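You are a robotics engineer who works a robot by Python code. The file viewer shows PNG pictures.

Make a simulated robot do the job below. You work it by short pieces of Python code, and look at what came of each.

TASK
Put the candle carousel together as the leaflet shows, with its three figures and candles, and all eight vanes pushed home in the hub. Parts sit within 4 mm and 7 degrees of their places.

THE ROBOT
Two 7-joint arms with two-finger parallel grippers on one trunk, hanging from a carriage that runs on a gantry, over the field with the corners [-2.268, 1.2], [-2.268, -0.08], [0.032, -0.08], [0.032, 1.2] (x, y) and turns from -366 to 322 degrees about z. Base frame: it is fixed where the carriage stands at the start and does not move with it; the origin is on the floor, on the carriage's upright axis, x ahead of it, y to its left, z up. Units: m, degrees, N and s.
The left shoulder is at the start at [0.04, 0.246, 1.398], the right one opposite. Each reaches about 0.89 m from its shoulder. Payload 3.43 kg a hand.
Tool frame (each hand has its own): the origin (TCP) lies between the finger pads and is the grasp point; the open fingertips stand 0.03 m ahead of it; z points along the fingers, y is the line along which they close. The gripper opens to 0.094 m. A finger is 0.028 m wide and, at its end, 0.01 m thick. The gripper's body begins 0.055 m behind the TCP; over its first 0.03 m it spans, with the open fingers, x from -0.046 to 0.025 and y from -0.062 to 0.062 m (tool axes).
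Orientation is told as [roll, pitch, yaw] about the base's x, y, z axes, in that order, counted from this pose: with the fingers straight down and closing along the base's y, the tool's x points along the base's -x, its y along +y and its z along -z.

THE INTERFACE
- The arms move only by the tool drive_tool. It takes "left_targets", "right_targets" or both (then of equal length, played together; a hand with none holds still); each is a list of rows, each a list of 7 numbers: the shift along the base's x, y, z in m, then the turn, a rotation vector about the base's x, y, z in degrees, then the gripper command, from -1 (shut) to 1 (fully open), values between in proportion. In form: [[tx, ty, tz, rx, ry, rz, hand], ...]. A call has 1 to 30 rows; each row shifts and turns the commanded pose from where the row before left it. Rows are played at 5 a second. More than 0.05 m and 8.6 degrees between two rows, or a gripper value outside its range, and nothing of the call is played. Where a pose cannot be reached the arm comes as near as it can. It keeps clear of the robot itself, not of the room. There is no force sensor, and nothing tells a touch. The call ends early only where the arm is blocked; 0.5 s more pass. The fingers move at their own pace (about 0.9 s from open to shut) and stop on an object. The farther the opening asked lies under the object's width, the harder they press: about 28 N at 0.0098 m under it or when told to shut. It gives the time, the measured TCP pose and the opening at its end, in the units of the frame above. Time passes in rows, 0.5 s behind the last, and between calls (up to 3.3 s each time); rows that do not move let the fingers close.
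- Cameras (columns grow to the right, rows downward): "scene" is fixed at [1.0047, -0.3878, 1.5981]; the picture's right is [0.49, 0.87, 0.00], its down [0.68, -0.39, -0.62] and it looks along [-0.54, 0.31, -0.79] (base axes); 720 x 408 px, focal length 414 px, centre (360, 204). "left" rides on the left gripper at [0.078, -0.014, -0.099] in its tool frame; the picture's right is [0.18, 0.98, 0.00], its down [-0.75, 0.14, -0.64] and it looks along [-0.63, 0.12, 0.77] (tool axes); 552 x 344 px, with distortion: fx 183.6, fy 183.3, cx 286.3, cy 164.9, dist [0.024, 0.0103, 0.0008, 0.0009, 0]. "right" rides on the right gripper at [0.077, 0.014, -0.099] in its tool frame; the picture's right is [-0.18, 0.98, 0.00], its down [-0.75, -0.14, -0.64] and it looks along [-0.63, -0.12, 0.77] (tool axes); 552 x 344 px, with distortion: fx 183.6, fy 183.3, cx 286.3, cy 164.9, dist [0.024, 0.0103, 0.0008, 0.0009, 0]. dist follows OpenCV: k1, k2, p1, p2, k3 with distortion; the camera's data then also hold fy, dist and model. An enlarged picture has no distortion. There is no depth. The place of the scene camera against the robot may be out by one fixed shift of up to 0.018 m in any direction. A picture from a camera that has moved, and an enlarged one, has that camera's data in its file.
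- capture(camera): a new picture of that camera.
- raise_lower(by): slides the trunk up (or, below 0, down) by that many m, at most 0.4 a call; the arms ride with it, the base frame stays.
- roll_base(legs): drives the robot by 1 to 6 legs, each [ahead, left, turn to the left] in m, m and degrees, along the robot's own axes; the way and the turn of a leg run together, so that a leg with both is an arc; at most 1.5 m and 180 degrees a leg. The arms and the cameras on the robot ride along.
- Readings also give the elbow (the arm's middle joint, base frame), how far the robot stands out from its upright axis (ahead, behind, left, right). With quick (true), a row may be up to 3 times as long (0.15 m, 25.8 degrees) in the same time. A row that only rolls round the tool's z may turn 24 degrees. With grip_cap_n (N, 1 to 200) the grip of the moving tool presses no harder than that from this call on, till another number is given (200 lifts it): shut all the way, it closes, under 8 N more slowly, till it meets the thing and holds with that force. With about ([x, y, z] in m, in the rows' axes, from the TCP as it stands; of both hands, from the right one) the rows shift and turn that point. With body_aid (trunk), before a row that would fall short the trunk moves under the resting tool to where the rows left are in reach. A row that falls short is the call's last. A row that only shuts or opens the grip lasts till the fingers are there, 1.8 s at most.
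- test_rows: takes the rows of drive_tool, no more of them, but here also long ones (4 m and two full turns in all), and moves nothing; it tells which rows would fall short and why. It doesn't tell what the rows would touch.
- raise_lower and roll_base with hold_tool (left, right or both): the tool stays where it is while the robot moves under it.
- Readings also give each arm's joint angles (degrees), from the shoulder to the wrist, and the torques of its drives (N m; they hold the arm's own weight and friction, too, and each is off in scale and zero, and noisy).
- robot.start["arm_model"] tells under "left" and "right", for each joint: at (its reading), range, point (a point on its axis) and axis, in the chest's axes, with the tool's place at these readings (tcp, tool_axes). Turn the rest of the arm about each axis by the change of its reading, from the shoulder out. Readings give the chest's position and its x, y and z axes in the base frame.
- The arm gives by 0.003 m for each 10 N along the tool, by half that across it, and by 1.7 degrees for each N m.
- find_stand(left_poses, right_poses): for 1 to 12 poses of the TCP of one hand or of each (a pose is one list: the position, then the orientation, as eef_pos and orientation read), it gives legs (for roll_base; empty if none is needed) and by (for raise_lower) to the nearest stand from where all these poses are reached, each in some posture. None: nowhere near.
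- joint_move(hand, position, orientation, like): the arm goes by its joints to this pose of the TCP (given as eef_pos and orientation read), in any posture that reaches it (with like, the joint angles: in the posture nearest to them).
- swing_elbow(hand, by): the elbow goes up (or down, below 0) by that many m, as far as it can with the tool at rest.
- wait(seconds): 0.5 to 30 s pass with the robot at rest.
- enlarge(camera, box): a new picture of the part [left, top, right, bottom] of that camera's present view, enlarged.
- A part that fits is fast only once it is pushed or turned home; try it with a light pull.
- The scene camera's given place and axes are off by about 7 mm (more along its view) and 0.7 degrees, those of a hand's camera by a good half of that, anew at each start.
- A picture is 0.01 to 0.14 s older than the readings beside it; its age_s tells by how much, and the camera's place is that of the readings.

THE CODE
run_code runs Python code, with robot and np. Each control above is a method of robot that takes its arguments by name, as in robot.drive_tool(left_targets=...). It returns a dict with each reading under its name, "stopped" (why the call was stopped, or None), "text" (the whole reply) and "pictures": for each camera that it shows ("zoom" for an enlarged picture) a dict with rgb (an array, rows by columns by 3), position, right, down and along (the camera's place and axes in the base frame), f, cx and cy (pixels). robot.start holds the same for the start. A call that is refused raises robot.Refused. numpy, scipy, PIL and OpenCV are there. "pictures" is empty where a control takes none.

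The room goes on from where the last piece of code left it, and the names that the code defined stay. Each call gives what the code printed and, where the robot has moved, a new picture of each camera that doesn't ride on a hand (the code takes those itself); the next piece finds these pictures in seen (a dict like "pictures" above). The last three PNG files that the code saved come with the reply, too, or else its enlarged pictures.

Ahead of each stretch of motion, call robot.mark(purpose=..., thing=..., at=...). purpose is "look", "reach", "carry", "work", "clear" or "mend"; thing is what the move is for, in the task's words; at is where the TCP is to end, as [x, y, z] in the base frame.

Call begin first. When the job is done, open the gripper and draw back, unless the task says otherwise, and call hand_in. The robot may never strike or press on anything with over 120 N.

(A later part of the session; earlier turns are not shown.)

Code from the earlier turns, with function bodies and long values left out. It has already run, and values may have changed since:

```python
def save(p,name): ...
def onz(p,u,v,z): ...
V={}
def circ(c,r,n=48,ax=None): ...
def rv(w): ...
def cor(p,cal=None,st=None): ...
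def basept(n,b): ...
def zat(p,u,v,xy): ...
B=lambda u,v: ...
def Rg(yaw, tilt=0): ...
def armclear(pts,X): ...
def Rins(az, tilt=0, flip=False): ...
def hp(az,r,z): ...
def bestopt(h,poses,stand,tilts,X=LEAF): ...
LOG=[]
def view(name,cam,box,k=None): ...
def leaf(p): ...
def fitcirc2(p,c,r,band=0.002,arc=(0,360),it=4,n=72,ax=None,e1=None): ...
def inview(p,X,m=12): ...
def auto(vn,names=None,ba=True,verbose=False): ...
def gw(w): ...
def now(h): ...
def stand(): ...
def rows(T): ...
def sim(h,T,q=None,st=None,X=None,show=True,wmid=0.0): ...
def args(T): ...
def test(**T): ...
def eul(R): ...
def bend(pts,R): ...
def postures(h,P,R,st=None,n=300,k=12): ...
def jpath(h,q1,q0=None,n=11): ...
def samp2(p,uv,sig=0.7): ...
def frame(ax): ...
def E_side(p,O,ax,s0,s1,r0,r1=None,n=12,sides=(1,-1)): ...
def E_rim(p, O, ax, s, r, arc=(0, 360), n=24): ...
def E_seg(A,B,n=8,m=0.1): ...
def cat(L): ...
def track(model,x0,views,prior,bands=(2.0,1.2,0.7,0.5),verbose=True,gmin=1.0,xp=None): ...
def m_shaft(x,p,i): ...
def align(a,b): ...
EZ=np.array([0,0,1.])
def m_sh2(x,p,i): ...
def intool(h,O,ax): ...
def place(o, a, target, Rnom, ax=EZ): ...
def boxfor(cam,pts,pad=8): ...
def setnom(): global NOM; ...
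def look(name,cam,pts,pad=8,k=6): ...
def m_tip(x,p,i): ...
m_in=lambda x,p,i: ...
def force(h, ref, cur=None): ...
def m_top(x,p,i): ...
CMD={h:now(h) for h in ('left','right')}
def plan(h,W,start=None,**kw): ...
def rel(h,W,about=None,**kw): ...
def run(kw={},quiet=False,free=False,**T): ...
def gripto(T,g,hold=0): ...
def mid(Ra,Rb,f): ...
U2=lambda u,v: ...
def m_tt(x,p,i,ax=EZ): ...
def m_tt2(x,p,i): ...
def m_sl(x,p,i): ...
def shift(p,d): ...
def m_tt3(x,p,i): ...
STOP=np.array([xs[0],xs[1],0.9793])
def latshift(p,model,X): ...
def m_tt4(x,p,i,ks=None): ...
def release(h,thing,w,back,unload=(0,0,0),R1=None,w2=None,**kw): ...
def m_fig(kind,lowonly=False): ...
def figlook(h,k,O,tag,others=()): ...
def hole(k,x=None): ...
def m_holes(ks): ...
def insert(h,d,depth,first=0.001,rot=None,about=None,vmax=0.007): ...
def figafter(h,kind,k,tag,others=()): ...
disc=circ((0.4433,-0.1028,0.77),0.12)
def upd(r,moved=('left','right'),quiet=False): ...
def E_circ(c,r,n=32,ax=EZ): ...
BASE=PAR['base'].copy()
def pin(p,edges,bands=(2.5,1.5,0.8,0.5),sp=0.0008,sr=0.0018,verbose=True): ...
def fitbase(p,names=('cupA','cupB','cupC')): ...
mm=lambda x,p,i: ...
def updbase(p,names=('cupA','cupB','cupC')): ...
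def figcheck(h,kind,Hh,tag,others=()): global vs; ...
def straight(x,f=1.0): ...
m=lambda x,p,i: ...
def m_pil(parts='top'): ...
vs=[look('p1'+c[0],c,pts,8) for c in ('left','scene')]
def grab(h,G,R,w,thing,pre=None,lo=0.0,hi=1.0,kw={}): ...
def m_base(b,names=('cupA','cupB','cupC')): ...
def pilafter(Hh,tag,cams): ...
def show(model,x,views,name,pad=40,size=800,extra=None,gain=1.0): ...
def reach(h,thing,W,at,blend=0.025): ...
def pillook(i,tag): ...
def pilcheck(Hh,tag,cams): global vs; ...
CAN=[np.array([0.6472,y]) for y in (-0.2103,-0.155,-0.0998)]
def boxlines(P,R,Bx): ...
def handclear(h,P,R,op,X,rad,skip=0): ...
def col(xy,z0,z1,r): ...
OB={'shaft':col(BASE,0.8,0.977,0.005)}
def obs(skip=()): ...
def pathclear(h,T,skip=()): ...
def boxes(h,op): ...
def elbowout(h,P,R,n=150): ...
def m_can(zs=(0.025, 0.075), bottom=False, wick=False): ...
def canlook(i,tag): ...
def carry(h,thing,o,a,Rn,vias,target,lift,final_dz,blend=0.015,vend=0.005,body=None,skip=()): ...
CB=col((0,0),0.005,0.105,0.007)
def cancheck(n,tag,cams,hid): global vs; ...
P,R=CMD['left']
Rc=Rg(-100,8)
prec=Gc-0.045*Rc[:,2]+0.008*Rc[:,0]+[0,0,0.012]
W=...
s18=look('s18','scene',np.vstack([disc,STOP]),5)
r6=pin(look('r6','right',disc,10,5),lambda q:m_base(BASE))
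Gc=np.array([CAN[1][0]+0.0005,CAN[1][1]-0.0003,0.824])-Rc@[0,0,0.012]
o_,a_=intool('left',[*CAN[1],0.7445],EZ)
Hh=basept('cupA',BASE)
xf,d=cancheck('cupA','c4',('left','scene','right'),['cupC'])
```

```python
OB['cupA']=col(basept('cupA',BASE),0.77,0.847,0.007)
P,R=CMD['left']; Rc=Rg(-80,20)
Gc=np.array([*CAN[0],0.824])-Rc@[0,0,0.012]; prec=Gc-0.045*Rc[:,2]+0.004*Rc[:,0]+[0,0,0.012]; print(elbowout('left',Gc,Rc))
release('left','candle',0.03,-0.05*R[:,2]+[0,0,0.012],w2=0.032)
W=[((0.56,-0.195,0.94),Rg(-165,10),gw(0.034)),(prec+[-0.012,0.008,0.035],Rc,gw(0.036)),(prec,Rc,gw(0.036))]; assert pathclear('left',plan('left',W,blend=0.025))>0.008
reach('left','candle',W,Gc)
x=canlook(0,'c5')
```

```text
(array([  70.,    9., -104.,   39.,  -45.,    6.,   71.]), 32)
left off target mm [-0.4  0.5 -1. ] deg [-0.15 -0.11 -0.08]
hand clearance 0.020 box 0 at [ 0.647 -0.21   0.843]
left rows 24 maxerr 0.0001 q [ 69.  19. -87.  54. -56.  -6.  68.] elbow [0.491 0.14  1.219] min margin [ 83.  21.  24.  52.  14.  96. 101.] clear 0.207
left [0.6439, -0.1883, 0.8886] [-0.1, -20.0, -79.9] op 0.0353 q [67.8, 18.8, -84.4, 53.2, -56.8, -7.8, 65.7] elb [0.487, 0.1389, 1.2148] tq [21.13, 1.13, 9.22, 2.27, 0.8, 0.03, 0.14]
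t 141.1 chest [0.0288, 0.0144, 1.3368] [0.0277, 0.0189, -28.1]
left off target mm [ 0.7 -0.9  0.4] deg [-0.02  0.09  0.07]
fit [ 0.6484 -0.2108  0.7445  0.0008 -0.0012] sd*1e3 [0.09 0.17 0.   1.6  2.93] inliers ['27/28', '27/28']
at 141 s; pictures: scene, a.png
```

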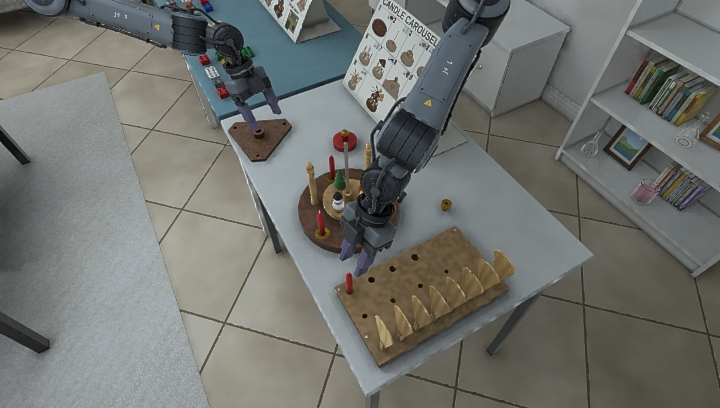

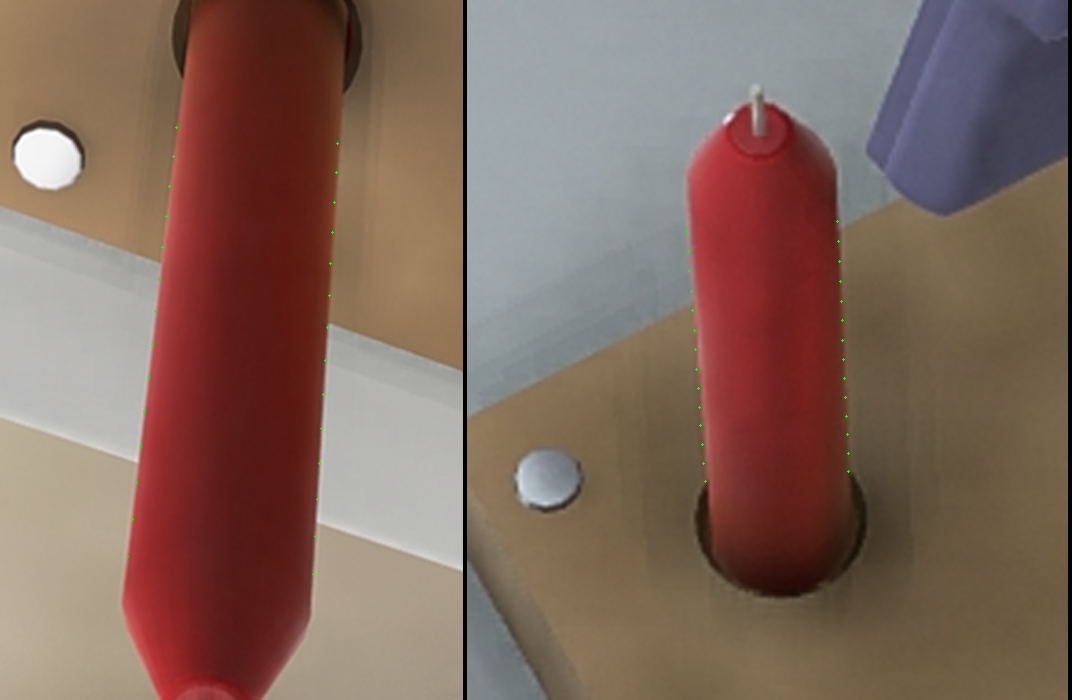

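```python
Gc=np.array([CAN[0][0]+0.0003,CAN[0][1],0.824])-Rc@[0,0,0.012]; grab('left',Gc,Rc,0.03,'candle',Gc-0.02*Rc[:,2]+0.001*Rc[:,0],0.011,0.015); del OB['rc0']
o_,a_=intool('left',[*CAN[0],0.7445],EZ); o_[1]=0; print(o_,a_)
Hh=basept('cupB',BASE)
carry('left','candle',o_,a_,Rg(-118,20),[(0.61,-0.07,0.81),(0.545,-0.005,0.81),Hh+[0.002,0.002,0.04]],Hh+[0,0,0.005],[0,0,0.06],-0.024,body=CB)
xf,d=cancheck('cupB','c6',('left','scene'),['cupC'])
```

```text
left [0.6454, -0.2048, 0.8348] [-0.1, -20.0, -80.0] op 0.0132 q [64.8, 9.0, -87.2, 35.0, -51.1, -2.7, 58.7] elb [0.4614, 0.0884, 1.1954] tq [21.93, 0.06, 7.3, 1.97, 0.68, 0.05, 0.16]
t 143.0 chest [0.0288, 0.0145, 1.3368] [0.0277, 0.0189, -28.1]
left off target mm [-1.4  1.5 -0.5] deg [-0.02  0.09 -0.03]
[0.0255 0.     0.0868] [-0.342  -0.0016 -0.9397]
[ 0.648 -0.212  0.745] [ 0.648 -0.212  0.754] [ 0.648 -0.212  0.776] [ 0.645 -0.202  0.805] [ 0.636 -0.166  0.807] [ 0.626 -0.131  0.808] [ 0.617 -0.095  0.809] [ 0.602 -0.062  0.81 ] [ 0.577 -0.037  0.81 ] [ 0.555 -0.015  0.81 ] [ 0.531 -0.009  0.809] [ 0.511 -0.015  0.806] [ 0.503 -0.018  0.793] [ 0.502 -0.019  0.781] [ 0.502 -0.019  0.774] [ 0.501 -0.019  0.771]
left rows 15 maxerr 0.0001 q [ 60.  50. -89.  97. -56.  -7.  40.] elbow [0.478 0.323 1.214] min margin [102.  33.  58.  36.  24. 108. 108.] clear 0.153
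hand clearance 0.027 box 2 at [ 0.464 -0.067  0.836]
part clearance 0.039
left [0.5005, -0.015, 0.8604] [0.2, -20.1, -118.1] op 0.0131 q [60.9, 49.7, -91.1, 97.4, -54.3, -6.4, 40.5] elb [0.4814, 0.3225, 1.2161] tq [14.33, 3.98, 10.13, 2.38, 0.7, 0.05, 0.12]
t 146.5 chest [0.0288, 0.0144, 1.3373] [0.0277, 0.0189, -28.1]
left off target mm [-3.7 -0.7 -1.3] deg [-0.22 -0.2  -0.03]
fit [ 0.4428 -0.1026 -1.136 ] sd*1e3 [0.04 0.04 0.49] inliers ['71/80']
base moved mm/mrad [-0.42 -0.15  2.25]
fit [-0.0007  0.0001 -0.0002  0.0005 -0.0001 -0.    ] sd*1e3 [0.14 0.13 0.15 1.6  1.54 1.8 ] inliers ['47/48']
fit [ 0.501  -0.0184  0.7715 -0.0039  0.0119] sd*1e3 [0.03 0.05 0.08 1.33 2.64] inliers ['39/40', '35/40']
pred [ 0.498  -0.0203  0.7701] cup [ 0.5014 -0.0193  0.7664] to go mm [ 0.4  -0.87 -5.07]
at 146 s; pictures: scene, a.png
```

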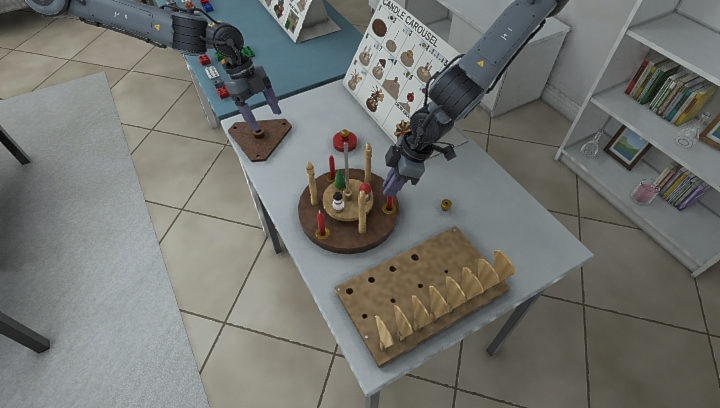

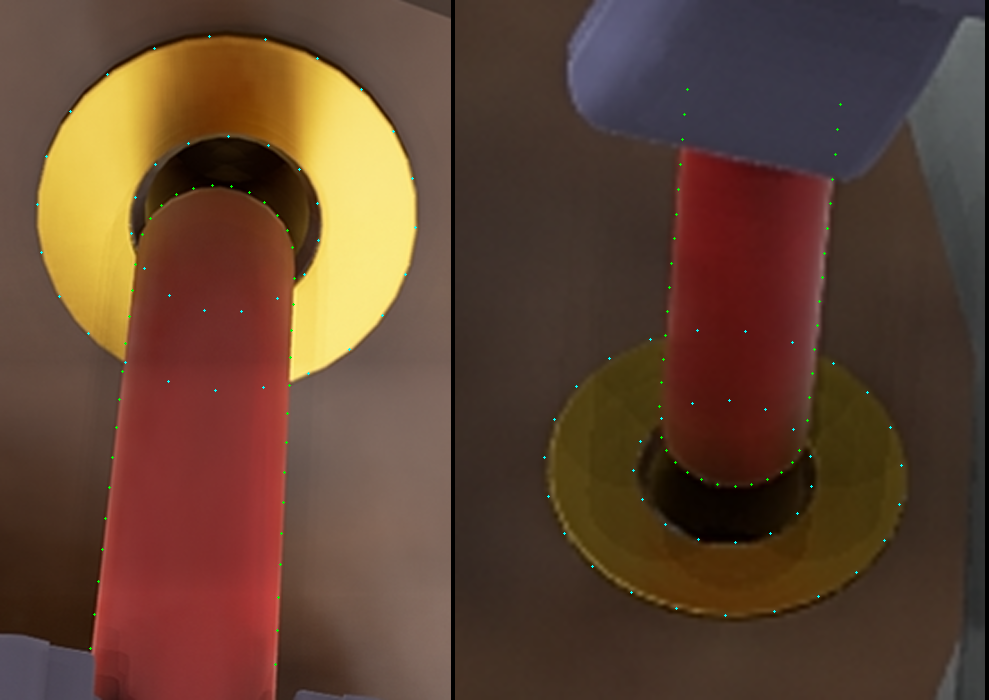

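```python
insert('left',d+[0.0004,0,0],0.0197,first=0.002,rot=straight(xf,0.4),about=xf[:3])
s19=look('s19','scene',np.vstack([disc]),5); updbase(s19,['cupA']); save(s19,'a.png')
```

```text
left [0.504, -0.0148, 0.8395] [-0.3, -19.9, -117.8] op 0.0131 q [59.3, 47.6, -91.8, 93.3, -52.9, -6.0, 38.4] elb [0.476, 0.3124, 1.2122] tq [14.2, 4.61, 8.85, 1.56, 0.41, -0.24, 0.12]
t 147.8 chest [0.0284, 0.0143, 1.3367] [0.0277, 0.0189, -28.1]
left off target mm [-0.   1.   2.9] deg [-0.03  0.09  0.11]
force [-0.7 -1.1  2.3]
fit [ 0.4427 -0.1027 -1.1343] sd*1e3 [0.65 0.31 7.  ] inliers ['34/40']
base moved mm/mrad [-0.47 -0.2   3.93]
at 148 s; pictures: scene, a.png
```

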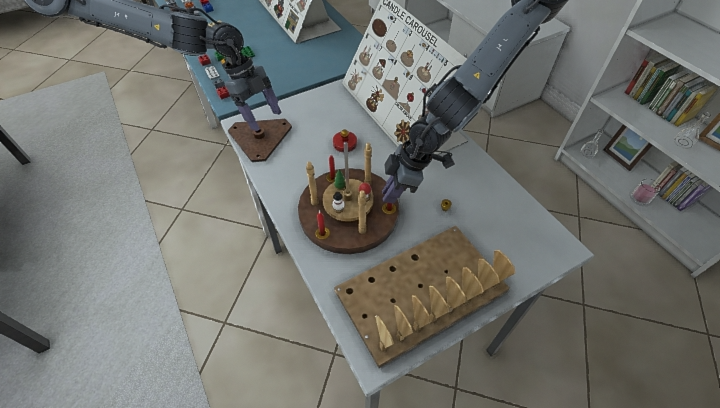

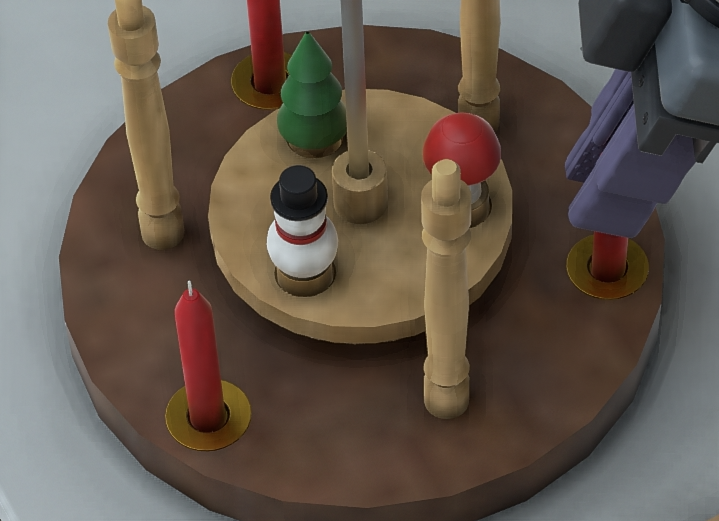

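```python
updbase(V['c6s'] if False else cor(V['c6s']),['cupA','cupB'])
OB['cupB']=col(basept('cupB',BASE),0.77,0.847,0.007)
P,R=CMD['left']; Lpark=np.array([0.565,0.09,0.94]); RL=Rg(-122,35)
T=[(P,R,-1.0),(P+[0,0,0.002],R,-1.0),(P+[0,0,0.002],R,gw(0.03))]
T+=plan('left',[(P-0.05*R[:,2]+0.008*R[:,0],R,gw(0.035)),(Lpark,RL,gw(0.07))],start=T[-1][:2],g0=T[-1][2],blend=0.02)[1:]
sim('left',T); test(left=T); robot.mark(purpose='clear',thing='candle',at=[float(a) for a in Lpark]); run(left=T,free=True)
for y,t in [(-23,8),(97,8)]:
    print(y,elbowout('right',(0.074,-0.2,0.78),Rg(y,t)),elbowout('right',(0.443,-0.103,1.03),Rg(y+18,t)),elbowout('right',(0.443,-0.103,0.935),Rg(y+18,t)))
allp=np.vstack([circ((0.443,-0.103,0.766),0.125),circ((0.443,-0.103,0.915),0.09),STOP])
s20=look('s20','scene',allp,5); updbase(s20,['cupA','cupB']); l13=pin(look('l13','left',allp,8,5),lambda q:m_base(BASE)); save(s20,'a.png'); save(l13,'b.png')
def m_ptop(x,p,i):
    O=x[:3]; return cat([E_side(p,O,EZ,-0.012,-0.003,0.005,n=8),E_rim(p,O,EZ,0,0.004,(110,250),10),E_side(p,O,EZ,-0.028,-0.018,0.009,n=5)])
PTOP={}
for n in ('hA','hB','hC'):
    PTOP[n]=track(m_ptop,basept(n,BASE)+[0,0,0.145],[s20,l13],[.002,.002,.001],bands=(2.5,1.5,0.8,0.5)); print(n,((PTOP[n]-basept(n,BASE))*1e3).round(1))
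show(lambda x,p,i:cat([m_ptop(PTOP[n],p,i) for n in PTOP]),0,[s20,l13],'c.png')
xs=track(m_top,[BASE[0],BASE[1],0.979,0,0],[s20,l13],[.003,.003,.0003,.02,.02],bands=(3,2,1,0.5))
```

```text
fit [ 0.4428 -0.1026 -1.136 ] sd*1e3 [0.04 0.04 0.49] inliers ['72/80']
base moved mm/mrad [-0.41 -0.15  2.25]
left rows 9 maxerr 0.0001 q [ 65.  67. -87.  93. -58.  22.  22.] elbow [0.451 0.408 1.27 ] min margin [105.  71.  55.  45.  26.  93. 133.] clear 0.143
test: every row is in reach
left [0.565, 0.0907, 0.9405] [0.3, -35.2, -122.2] op 0.0701 q [64.9, 67.1, -87.1, 93.3, -57.5, 22.2, 21.5] elb [0.4514, 0.4077, 1.2687] tq [12.79, 6.54, 11.18, 1.04, 0.63, 0.53, 0.13]
t 150.4 chest [0.0284, 0.0142, 1.3367] [0.0277, 0.0189, -28.1]
left off target mm [0.  0.7 0.5] deg [-0.3  -0.1  -0.03]
-23 (array([  45.,   43., -120.,  123.,  -36.,  -65.,  140.]), 20) (array([  98.,   -4., -107.,   93.,  -70.,   -0.,  163.]), 8) (array([  87.,   -5., -112.,   85.,  -65.,   -9.,  157.]), 14)
97 (array([  7.,  49., -66., 120., -60., -54.,   5.]), 24) (array([ 104.,   -5., -116.,   87.,  -58.,   22.,   41.]), 17) (array([  86.,   -5., -111.,   76.,  -65.,    8.,   30.]), 17)
fit [ 0.4427 -0.1026 -1.1357] sd*1e3 [0.04 0.04 0.49] inliers ['71/80']
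base moved mm/mrad [-0.46 -0.14  2.47]
fit [-0.0015 -0.0001  0.0001  0.0009 -0.0011  0.0019] sd*1e3 [0.17 0.21 0.33 0.72 0.82 0.54] inliers ['74/120']
fit [ 0.5261 -0.1096  0.9108] sd*1e3 [0.04 0.04 0.07] inliers ['34/36', '29/36']
hA [ -0.3   0.6 144.8]
fit [ 0.4078 -0.0263  0.9113] sd*1e3 [0.05 0.04 0.07] inliers ['36/36', '22/36']
hB [  0.5   0.5 145.3]
fit [ 0.3944 -0.1711  0.911 ] sd*1e3 [0.06 0.04 0.08] inliers ['31/36', '29/36']
hC [ -0.2   0.6 145. ]
fit [ 0.4429 -0.1024  0.9799  0.0015 -0.0006] sd*1e3 [0.1  0.07 0.12 0.93 0.67] inliers ['57/58', '35/58']
at 150 s; pictures: scene, a.png, b.png, c.png
```

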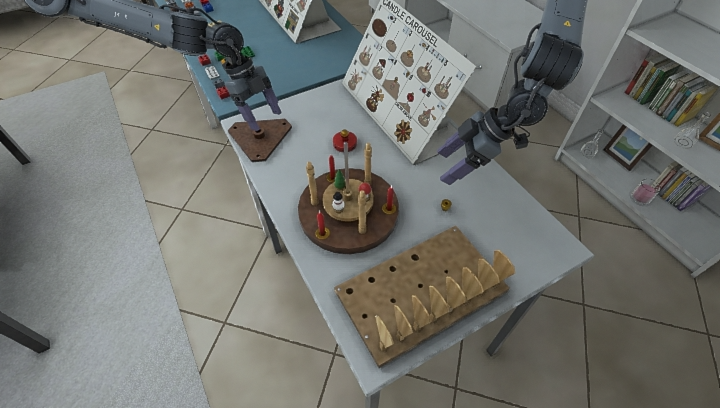

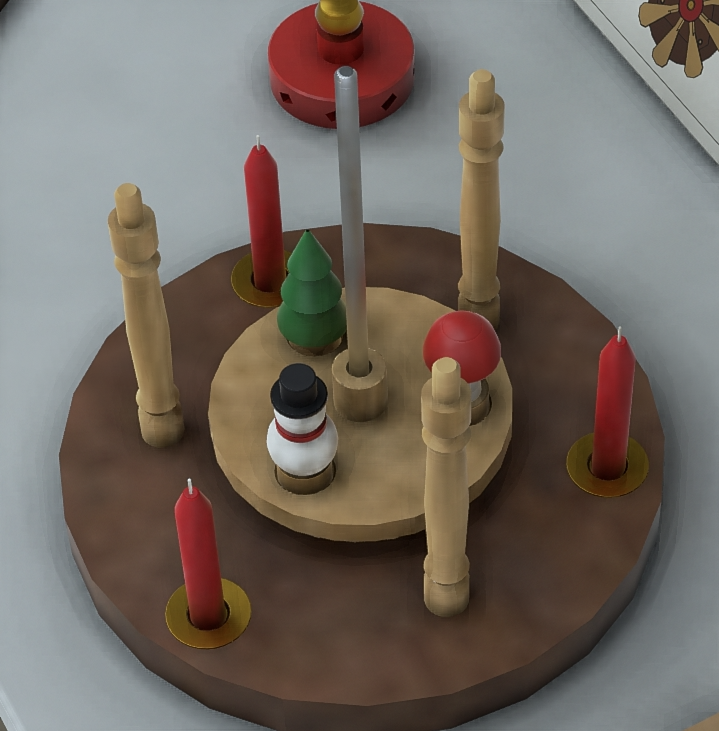

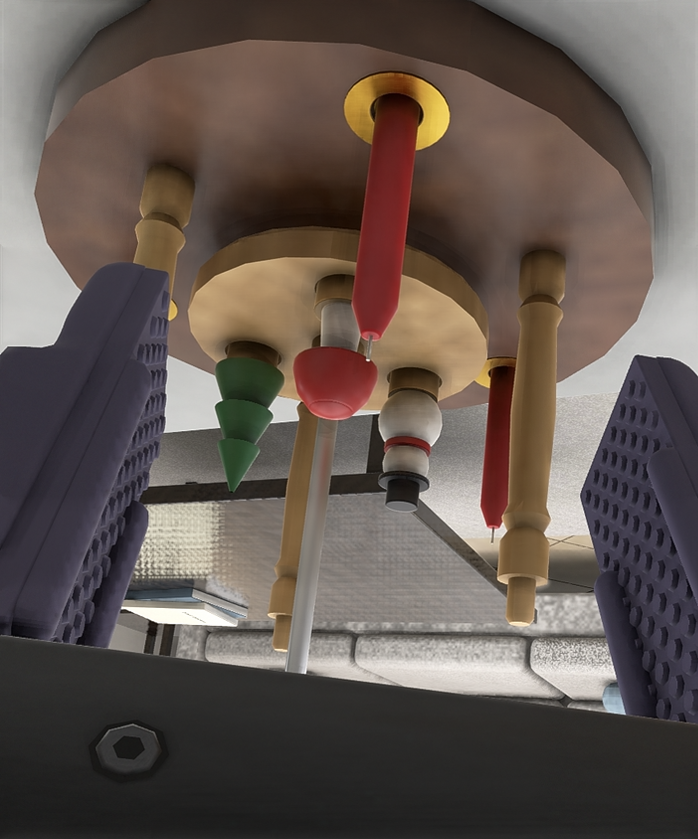

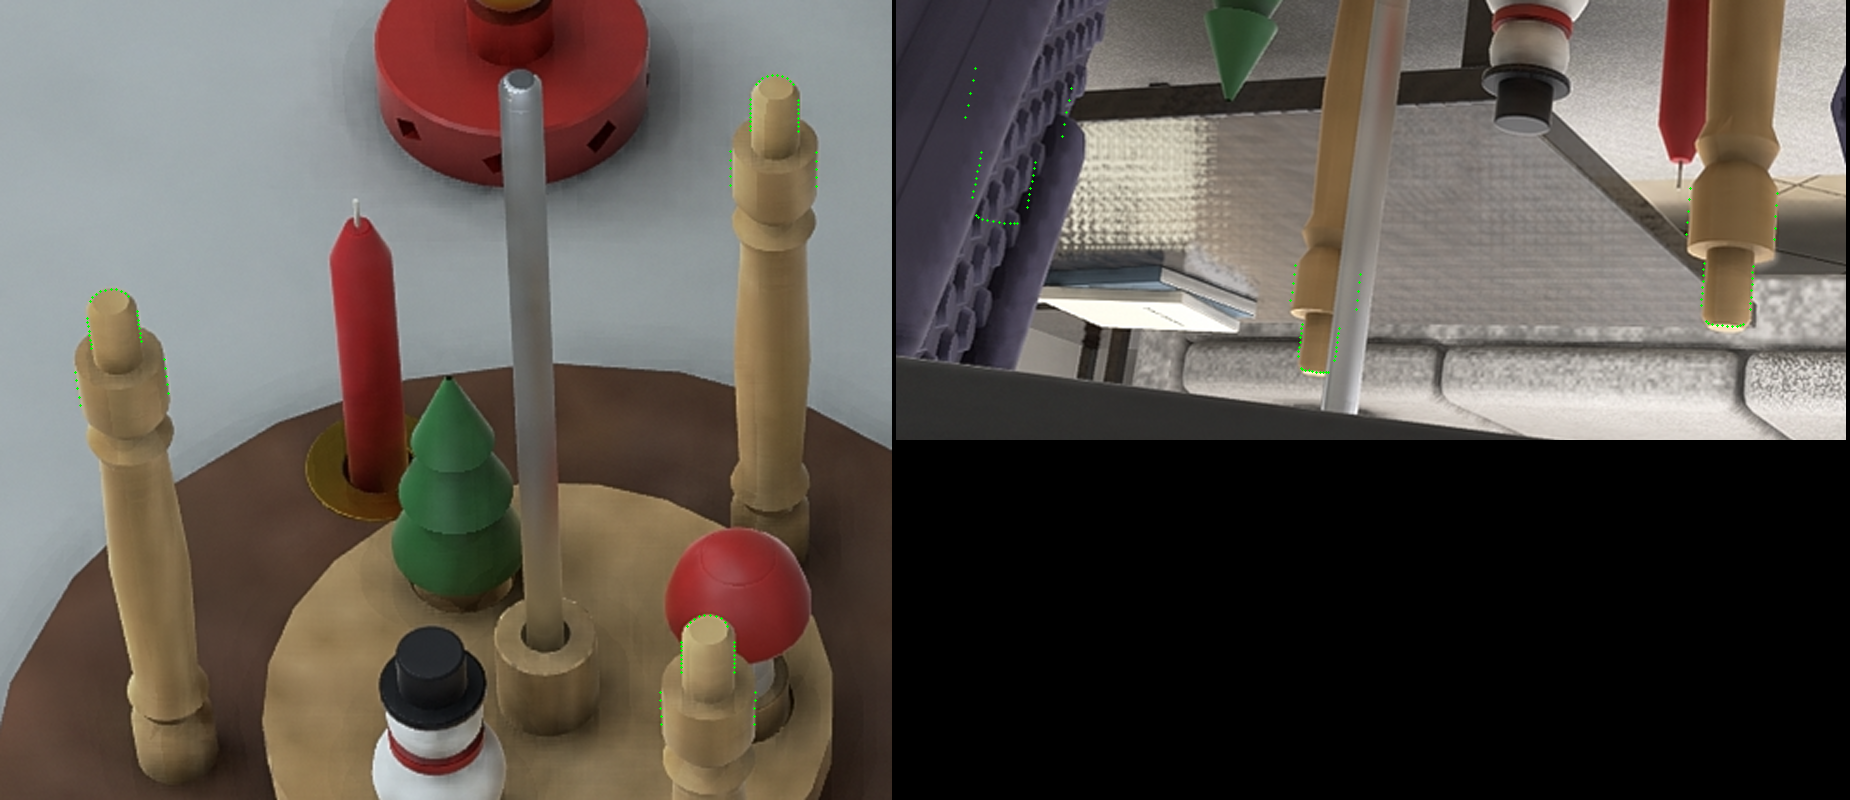

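```python
for n,uv in [('cupA',(190,480)),('cupB',(619,327)),('cupC',(258,136))]: print(n,zat(s20,*uv,basept(n,BASE)))
def m_roof(ks=None,boss=None):
    # x: centre of the top face, azimuth of a hole, tilts
    def m(x,p,i):
        O=x[:3]; e1,e2,ax=frame([x[4],x[5],1.]); L=[]
        u=lambda a: np.cos(a)*e1+np.sin(a)*e2
        for k in (ks[i] if ks else range(3)): L.append(E_rim(p,O+0.084*u(x[3]+k*2.0944),ax,0,0.0062,(-110,110),18))
        if RF is not None:
            C=[O+RF[0]*u(x[3]+k*2.0944+sg*RF[1]) for k in range(3) for sg in (-1,1)]
            for k in range(6):
                a,b=C[k],C[(k+1)%6]; nrm=np.cross(b-a,ax); dz=-0.01*ax if nrm@(p['position']-a)>0 else 0*ax
                L.append(E_seg(a+dz,b+dz,6 if k%2==0 else 14))
        if boss and boss[i]: L+=[E_rim(p,O,ax,0.017,0.0165,(90,270),14),E_rim(p,O,ax,0.017,0.009,(-90,90),10)]
        return cat(L)
    return m
RF=None; s=cor(V['s0'])
xr=track(m_roof(),[0.0744,-0.2,0.75,np.radians(-23.2),0,0],[s],[.002,.002,1e-6,.03,1e-6,1e-6])
Cn=np.array([onz(s,*B(*uv),0.75) for uv in [(302,829),(453,816),(739,457),(668,380),(126,422),(48,509)]])-xr[:3]; print(np.linalg.norm(Cn,axis=1),np.degrees(np.arctan2(Cn[:,1],Cn[:,0])-xr[3]))
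Rr=Rg(12,8); Gr=np.array([xr[0],xr[1],0.75+0.0035])-Rr@[0,0,0.03]+[0,0,0.001]; prer=Gr-0.05*Rr[:,2]+0.012*Rr[:,0]
print(elbowout('right',Gr,Rr),elbowout('right',(0.443,-0.103,1.03),Rg(30,8)))
reach('right','roof plate',[(prer+[0.01,0,0.02],Rr,gw(0.06)),(prer,Rr,gw(0.06))],Gr)
pts=circ(xr[:3],0.1); r7=look('r7','right',pts,5,4); s21=look('s21','scene',pts,5); save(r7,'a.png'); save(s21,'b.png')
```

```text
cupA (np.float64(0.8539915530671904), np.float64(-0.4633658019591716))
cupB (np.float64(0.8534614239125753), np.float64(-0.5345770275278457))
cupC (np.float64(0.8538814012496799), np.float64(-0.9685963222890904))
fit [ 0.0747 -0.1998  0.75   -0.4044  0.     -0.    ] sd*1e3 [0.08 0.06 0.   0.8  0.   0.  ] inliers ['43/54']
[0.1012 0.1014 0.0994 0.099  0.0989 0.0988] [ -10.5717   11.382   107.4394  130.497  -130.4847 -108.0691]
(array([  32.,   53., -106.,  125.,  -24.,  -61.,   82.]), 19) (array([ 101.,   -2., -110.,   94.,  -63.,    4.,  128.]), 21)
right rows 7 maxerr 0.0001 q [ 24.  60. -96. 135. -31. -65.  83.] elbow [-0.116 -0.503  1.157] min margin [90. 81. 51.  6. 37. 49. 77.] clear 0.374
right [0.0519, -0.2052, 0.8337] [0.2, -8.0, 12.0] op 0.06 q [24.3, 60.4, -95.7, 134.7, -31.8, -64.7, 83.5] elb [-0.1151, -0.5025, 1.1579] tq [4.68, 3.07, 3.82, 6.33, 0.23, 0.02, -0.35]
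t 152.7 chest [0.0282, 0.0149, 1.3365] [0.0277, 0.0189, -28.1]
right off target mm [-0.3 -0.6  1.6] deg [0.19 0.04 0.03]
at 153 s; pictures: scene, a.png, b.png
```

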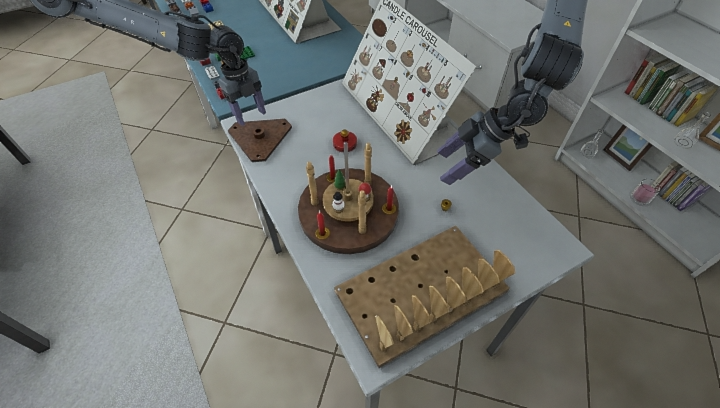

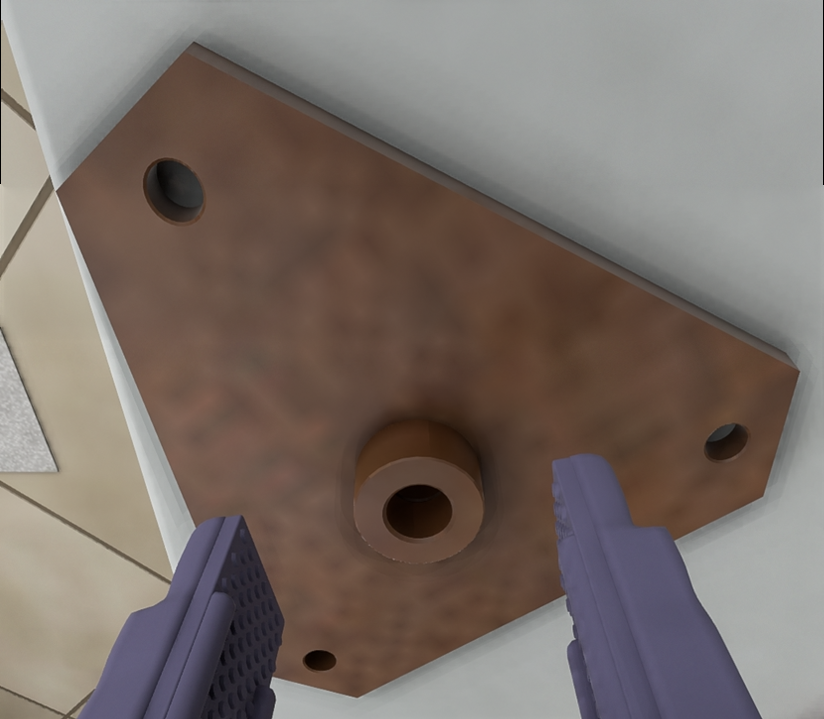

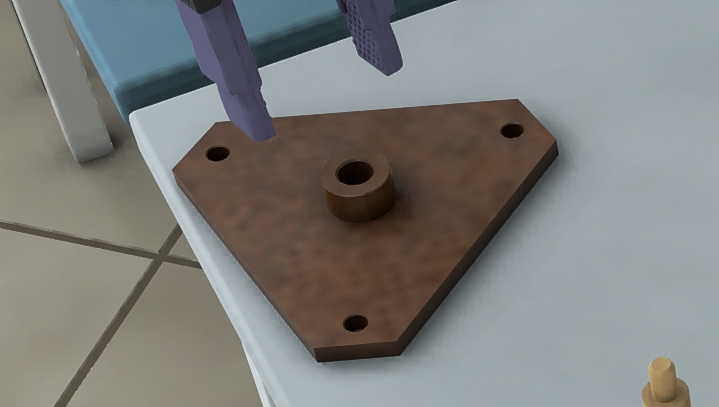

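```python
RS=np.array([0.0997,np.radians(11.2),0.084,0.0062,0.0165,0.017,0.009,0.01])
def roofE(x,p,rs,holes=(0,1,2),edges=range(6),boss=True):
    O=x[:3]; e1,e2,ax=frame([x[4],x[5],1.]); L=[]; u=lambda a: np.cos(a)*e1+np.sin(a)*e2
    for k in holes: L.append(E_rim(p,O+rs[2]*u(x[3]+k*2.0944),ax,0,rs[3],(-100,100),16))
    C=[O+rs[0]*u(x[3]+k*2.0944+sg*rs[1]) for k in range(3) for sg in (-1,1)]
    for k in edges:
        a,b=C[k],C[(k+1)%6]; nrm=np.cross(b-a,ax); dz=-rs[7]*ax if nrm@(p['position']-a)>0 else 0*ax
        L.append(E_seg(a+dz,b+dz,6 if k%2==0 else 14))
    if boss: L+=[E_rim(p,O,ax,rs[5],rs[4],(60,300),16),E_rim(p,O,ax,rs[5],rs[6],(-90,90),10)]
    return cat(L)
mR=lambda x,p,i: roofE(x[:6],p,x[6:])
xr=track(mR,[0.0755,-0.2,0.75,-0.404,0,0,*RS],[r7,s21],[.002,.002,.001,.03,1e-6,1e-6,.002,.02,.0005,.0005,.0005,.001,.0005,.001]); show(mR,xr,[r7,s21],'a.png',size=800); RS=xr[6:]
```

```text
fit [ 0.0754 -0.1996  0.7503 -0.4063  0.     -0.      0.099   0.1917  0.0834  0.0058  0.0166  0.0174  0.0089  0.0109] sd*1e3 [0.02 0.02 0.05 0.32 0.   0.   0.04 0.45 0.03 0.02 0.05 0.09 0.06 0.15] inliers ['108/134', '92/134']
at 153 s; pictures: a.png
```

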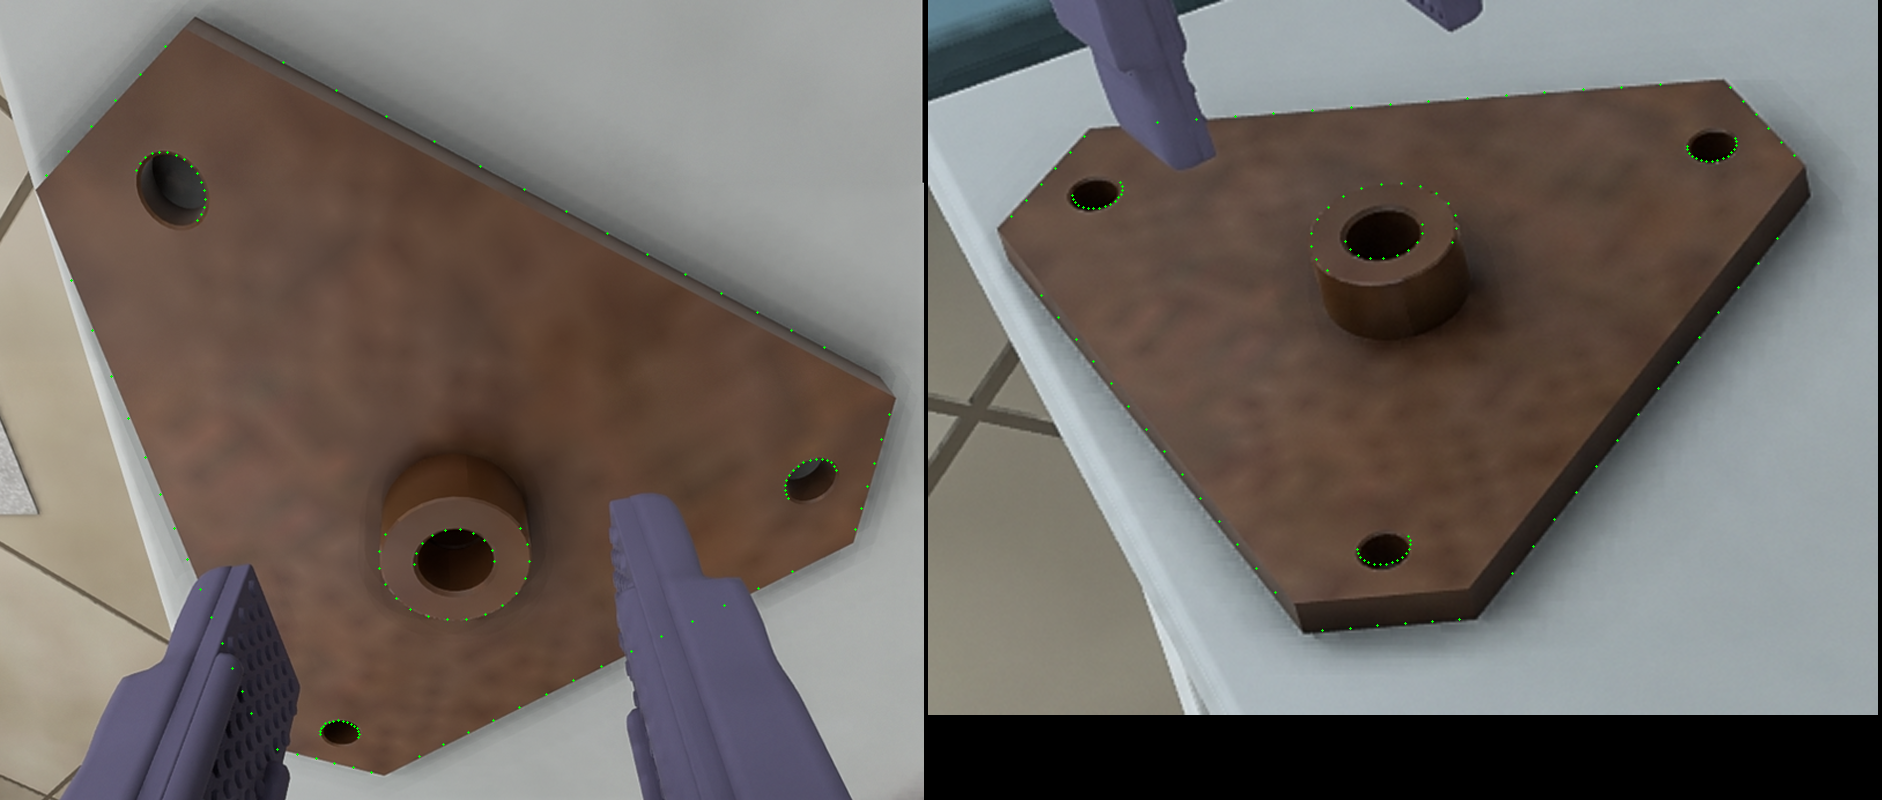

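```python
Gr=np.array([xr[0],xr[1],0.7548])-Rr@[0,0,0.03]+0.001*np.array([np.cos(0.21),np.sin(0.21),0]); grab('right',Gr,Rr,0.052,'roof plate',Gr-0.025*Rr[:,2]+0.002*Rr[:,0],0.029,0.035)
r8=look('r8','right',pts,5,4); s22=look('s22','scene',pts,5)
mR2=lambda x,p,i: roofE(x,p,RS,holes=([1,2],[0,1,2])[i],boss=False)
xr2=track(mR2,xr[:6],[r8,s22],[.002,.002,.001,.03,.005,.005]); show(mR2,xr2,[r8,s22],'a.png',size=600)
o_,a_=intool('right',xr2[:3]-[0,0,0.01],[xr2[4]*0.5,xr2[5]*0.5,1]); dyaw=np.degrees(BASE[3]+np.pi/3-xr2[3]); print(o_,a_,dyaw)
CEN=np.array([0.4428,-0.1024,0.98])
RB=np.array([[r_*np.cos(a),r_*np.sin(a),0.005,0.005] for r_ in (0.03,0.06,0.08,0.1) for a in np.linspace(0,6.28,40)])
Rn=rv([0,0,np.radians(dyaw)])@CMD['right'][1]
carry('right','roof plate',o_,a_,Rn,[(0.22,-0.16,0.93),(0.31,-0.135,1.005),CEN+[-0.005,-0.001,0.028]],CEN+[0,0,0.008],[0,0,0.05],-0.092,body=RB*[1,1,1,0.5],blend=0.02)
P,R=now('right'); O=P+R@o_+[0,0,0.01]; ax=R@a_; pts=circ(O,0.1); r9=look('r9','right',np.vstack([pts,circ(BASE[:3],0.12)]),5,4); s23=look('s23','scene',pts,5)
r9=pin(r9,lambda q:m_base(BASE,('cupC',)))
xr3=track(mR2,[*O,BASE[3]+np.pi/3,ax[0],ax[1]],[r9,s23],[.002,.002,.001,.03,.005,.005]); show(mR2,xr3,[r9,s23],'b.png',size=700); print(O,BASE[3]+np.pi/3)
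```

```text
right [0.0725, -0.2014, 0.7845] [0.0, -7.8, 12.0] op 0.031 q [23.8, 54.8, -96.8, 124.9, -25.3, -61.5, 77.7] elb [-0.1001, -0.49, 1.1342] tq [5.02, 2.06, 3.68, 6.05, 0.14, 0.17, -0.28]
t 155.1 chest [0.0282, 0.0149, 1.3365] [0.0277, 0.0189, -28.1]
right off target mm [ 0.2 -1.1 -0. ] deg [-0.04  0.2   0.  ]
fit [ 0.0752 -0.2     0.7504 -0.4431  0.0016 -0.004 ] sd*1e3 [0.01 0.02 0.03 0.29 0.58 0.53] inliers ['65/92', '86/108']
[0.0031 0.0008 0.0441] [-0.1361 -0.0021 -0.9907] 20.39946327560975
[ 0.075 -0.199  0.74 ] [ 0.075 -0.199  0.75 ] [ 0.075 -0.199  0.772] [ 0.089 -0.195  0.803] [ 0.115 -0.188  0.829] [ 0.142 -0.181  0.855] [ 0.168 -0.174  0.88 ] [ 0.195 -0.167  0.906] [ 0.222 -0.16   0.931] [ 0.25  -0.152  0.955] [ 0.278 -0.144  0.978] [ 0.307 -0.136  1.   ] [ 0.341 -0.127  1.006] [ 0.371 -0.12   1.006] [ 0.396 -0.114  1.007] [ 0.417 -0.109  1.007] [ 0.433 -0.104  1.007] [ 0.44  -0.103  0.998] [ 0.442 -0.103  0.991] [ 0.443 -0.102  0.988]
right rows 19 maxerr 0.0001 q [ 88.   2. -95.  92. -78.  -6. 119.] elbow [ 0.257 -0.362  1.323] min margin [80. 25. 41.  6.  0. 51. 17.] clear 0.347
hand clearance 0.024 box 0 at [ 0.443 -0.103  0.977]
part clearance 0.026
right [0.4421, -0.1045, 1.0323] [0.0, -7.8, 32.0] op 0.031 q [97.7, -0.3, -106.1, 93.7, -67.1, 2.2, 124.2] elb [0.2575, -0.3508, 1.3754] tq [21.16, -0.89, 14.34, -0.37, 0.4, -0.32, -0.37]
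t 159.3 chest [0.0285, 0.0137, 1.3381] [0.0277, 0.0189, -28.1]
right off target mm [1.4 0.1 0.2] deg [ 0.09  0.08 -0.4 ]
fit [0. 0. 0. 0. 0. 0.] sd*1e3 [0.8 0.8 0.8 1.8 1.8 1.8] inliers ['0/40']
fit [ 0.444  -0.1022  0.9983 -0.0949  0.0043  0.0047] sd*1e3 [0.02 0.02 0.02 0.27 0.52 0.46] inliers ['56/92', '64/108']
[ 0.4442 -0.1023  0.9982] -0.08706802876770636
at 159 s; pictures: scene, a.png, b.png
```

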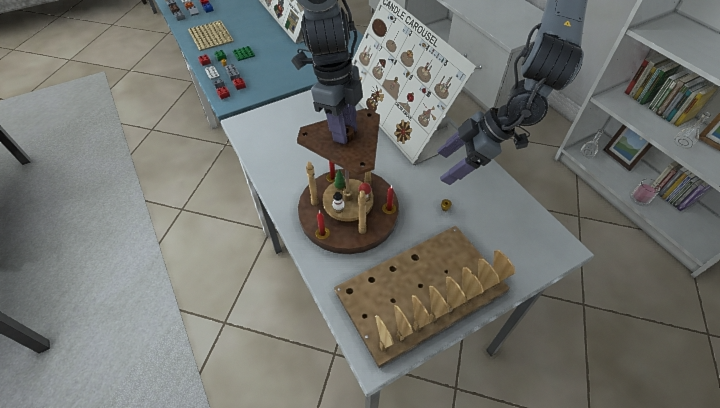

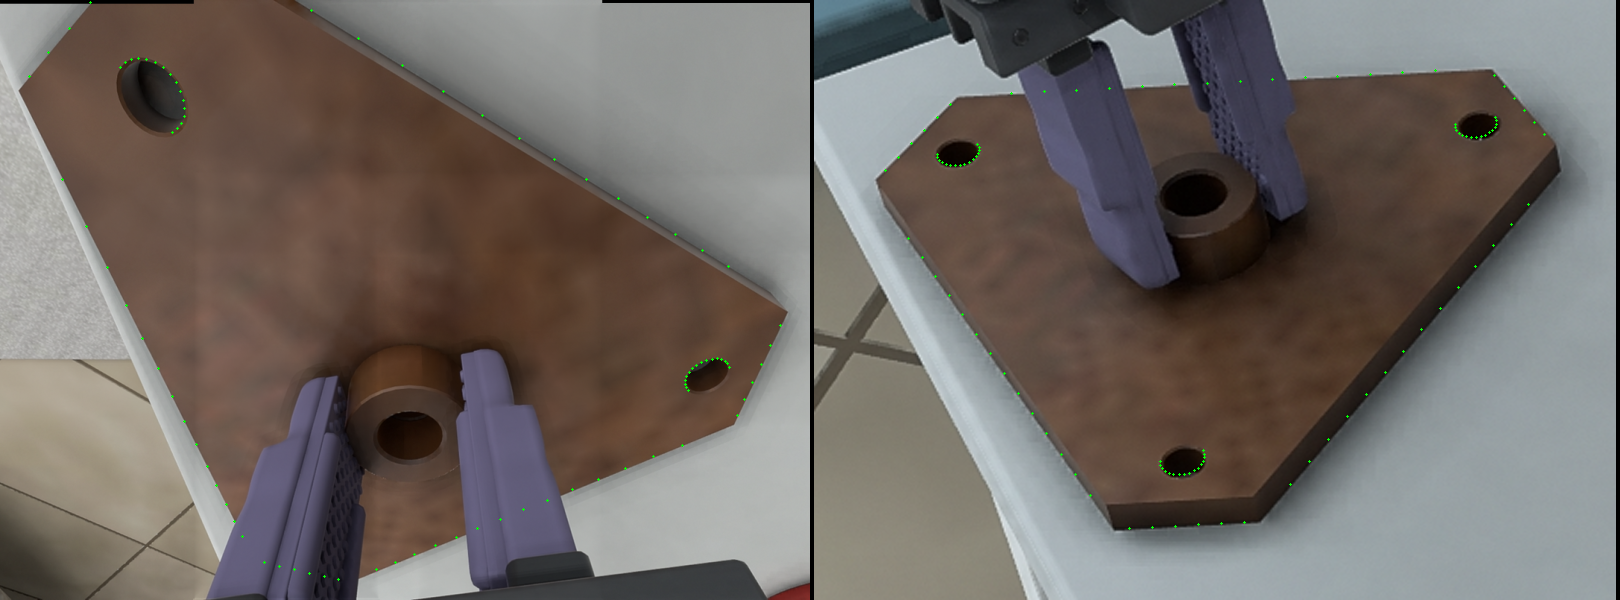

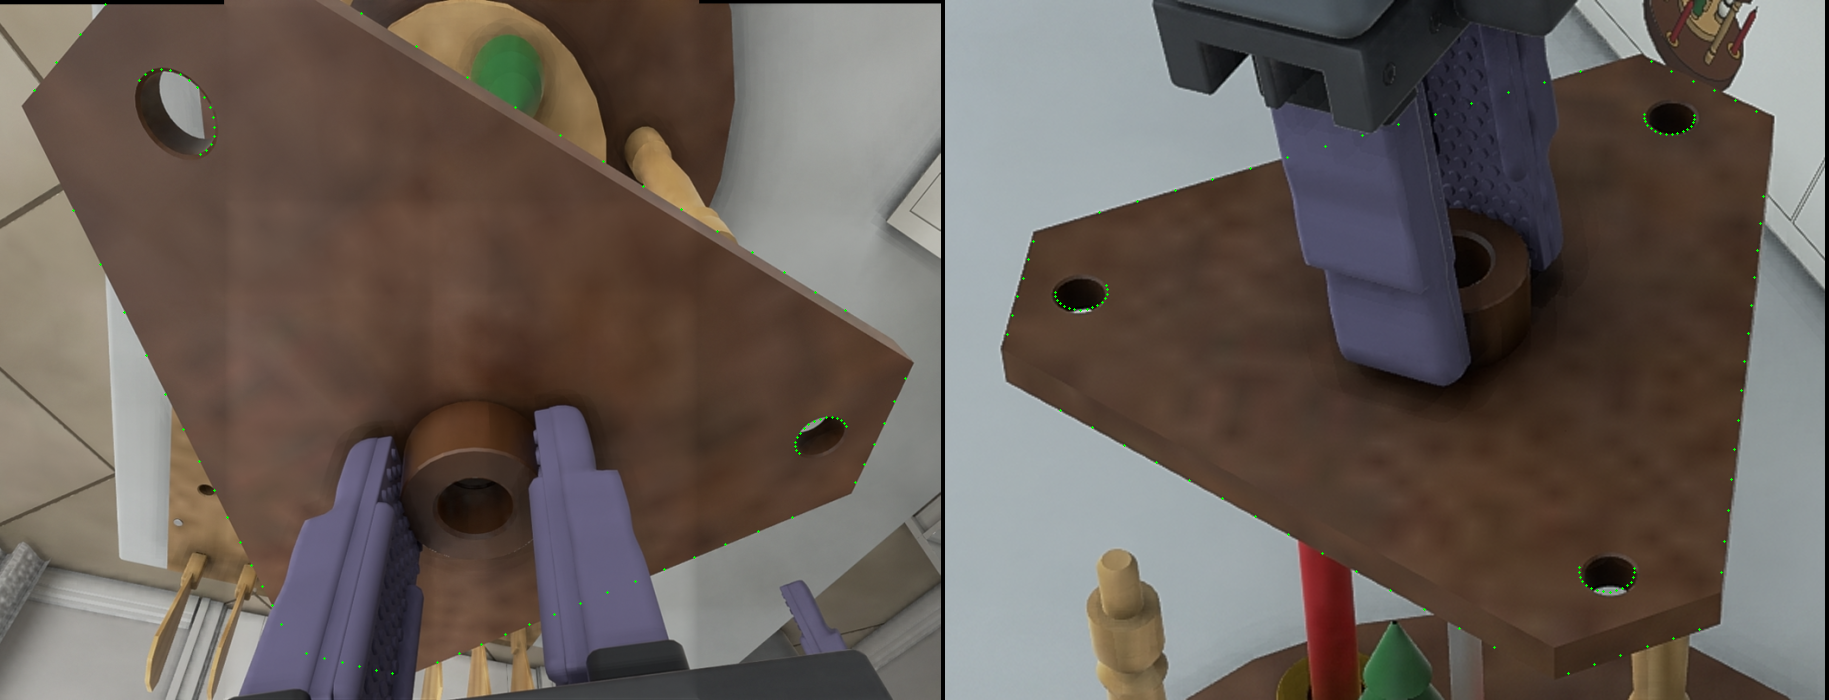

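```python
PC=np.mean([PTOP[n] for n in PTOP],0); YAW=-0.0896; ref=LOG[-1]
d=PC-xr3[:3]; rot=np.degrees([xr3[5]*0.7,-xr3[4]*0.7,YAW-xr3[3]])
T=rel('right',[([d[0],d[1],-0.006],rot),([d[0],d[1],-0.0718],rot)],about=xr3[:3],acc=0.005,vmax=0.014,vend=0.004,blend=0); run(right=T); print(force('right',ref))
def roofcheck(tag,z):
    global vs
    P,R=now('right'); O=P+R@o_+[0,0,0.01]; ax=R@a_; pts=np.vstack([circ(O,0.1),circ(O-[0,0,0.05],0.1)])
    r_=look(tag+'r','right',pts,5,4); s_=look(tag+'s','scene',pts,5); l_=look(tag+'l','left',np.vstack([pts,circ(BASE[:3],0.12)]),5,5)
    l_=pin(l_,lambda q:m_base(BASE,('cupB',)))
    x=track(lambda x,p,i:roofE(x,p,RS*[1,1,1,1,1,1,1,0.95],boss=False),[*O,YAW,ax[0],ax[1]],[s_],[.002,.002,.002,.03,.003,.003]); print('scene only',(x[:3]-PC)*1e3,np.degrees(x[3]-YAW))
    x=track(mR2,x,[r_,s_],[.002,.002,.002,.03,.005,.005]); print('both',(x[:3]-PC)*1e3,np.degrees(x[3]-YAW))
    vs=[r_,s_,l_]; ex=np.vstack([circ(PTOP[n],0.004,10) for n in PTOP])
    show(lambda x,p,i:roofE(x,p,RS,boss=False),x,vs[:2],'a.png',size=800,extra=ex); show(lambda x,p,i:roofE(x,p,RS,boss=False),x,vs[2:],'b.png',size=500,extra=ex); return x
xr4=roofcheck('rf1',0)
```

```text
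right [0.4387, -0.1038, 0.9607] [0.1, -8.1, 32.4] op 0.031 q [91.3, -1.5, -112.0, 90.1, -61.0, -2.9, 121.0] elb [0.2635, -0.3463, 1.3326] tq [21.22, -1.89, 13.76, -0.17, 0.48, -0.28, -0.4]
t 161.2 chest [0.0291, 0.015, 1.3354] [0.0277, 0.0189, -28.1]
right off target mm [-1.2  1.   0.3] deg [ 0.12  0.03 -0.17]
[ 0.0129 -0.5085  1.306 ]
fit [-0.0009  0.0001  0.0002  0.0004  0.0004 -0.0006] sd*1e3 [0.35 0.39 0.44 1.56 1.57 1.74] inliers ['36/40']
fit [ 0.4454 -0.1047  0.9303 -0.0863 -0.0029 -0.0055] sd*1e3 [0.25 0.13 0.3  0.61 1.04 0.84] inliers ['88/108']
scene only [ 2.6448 -2.3347 19.1955] 0.18754346413318354
fit [ 0.4451 -0.1045  0.93   -0.0868 -0.0004 -0.0046] sd*1e3 [0.03 0.03 0.04 0.4  0.71 0.61] inliers ['21/92', '90/108']
both [ 2.2852 -2.1292 18.9153] 0.1603293250127737
at 161 s; pictures: scene, a.png, b.png
```

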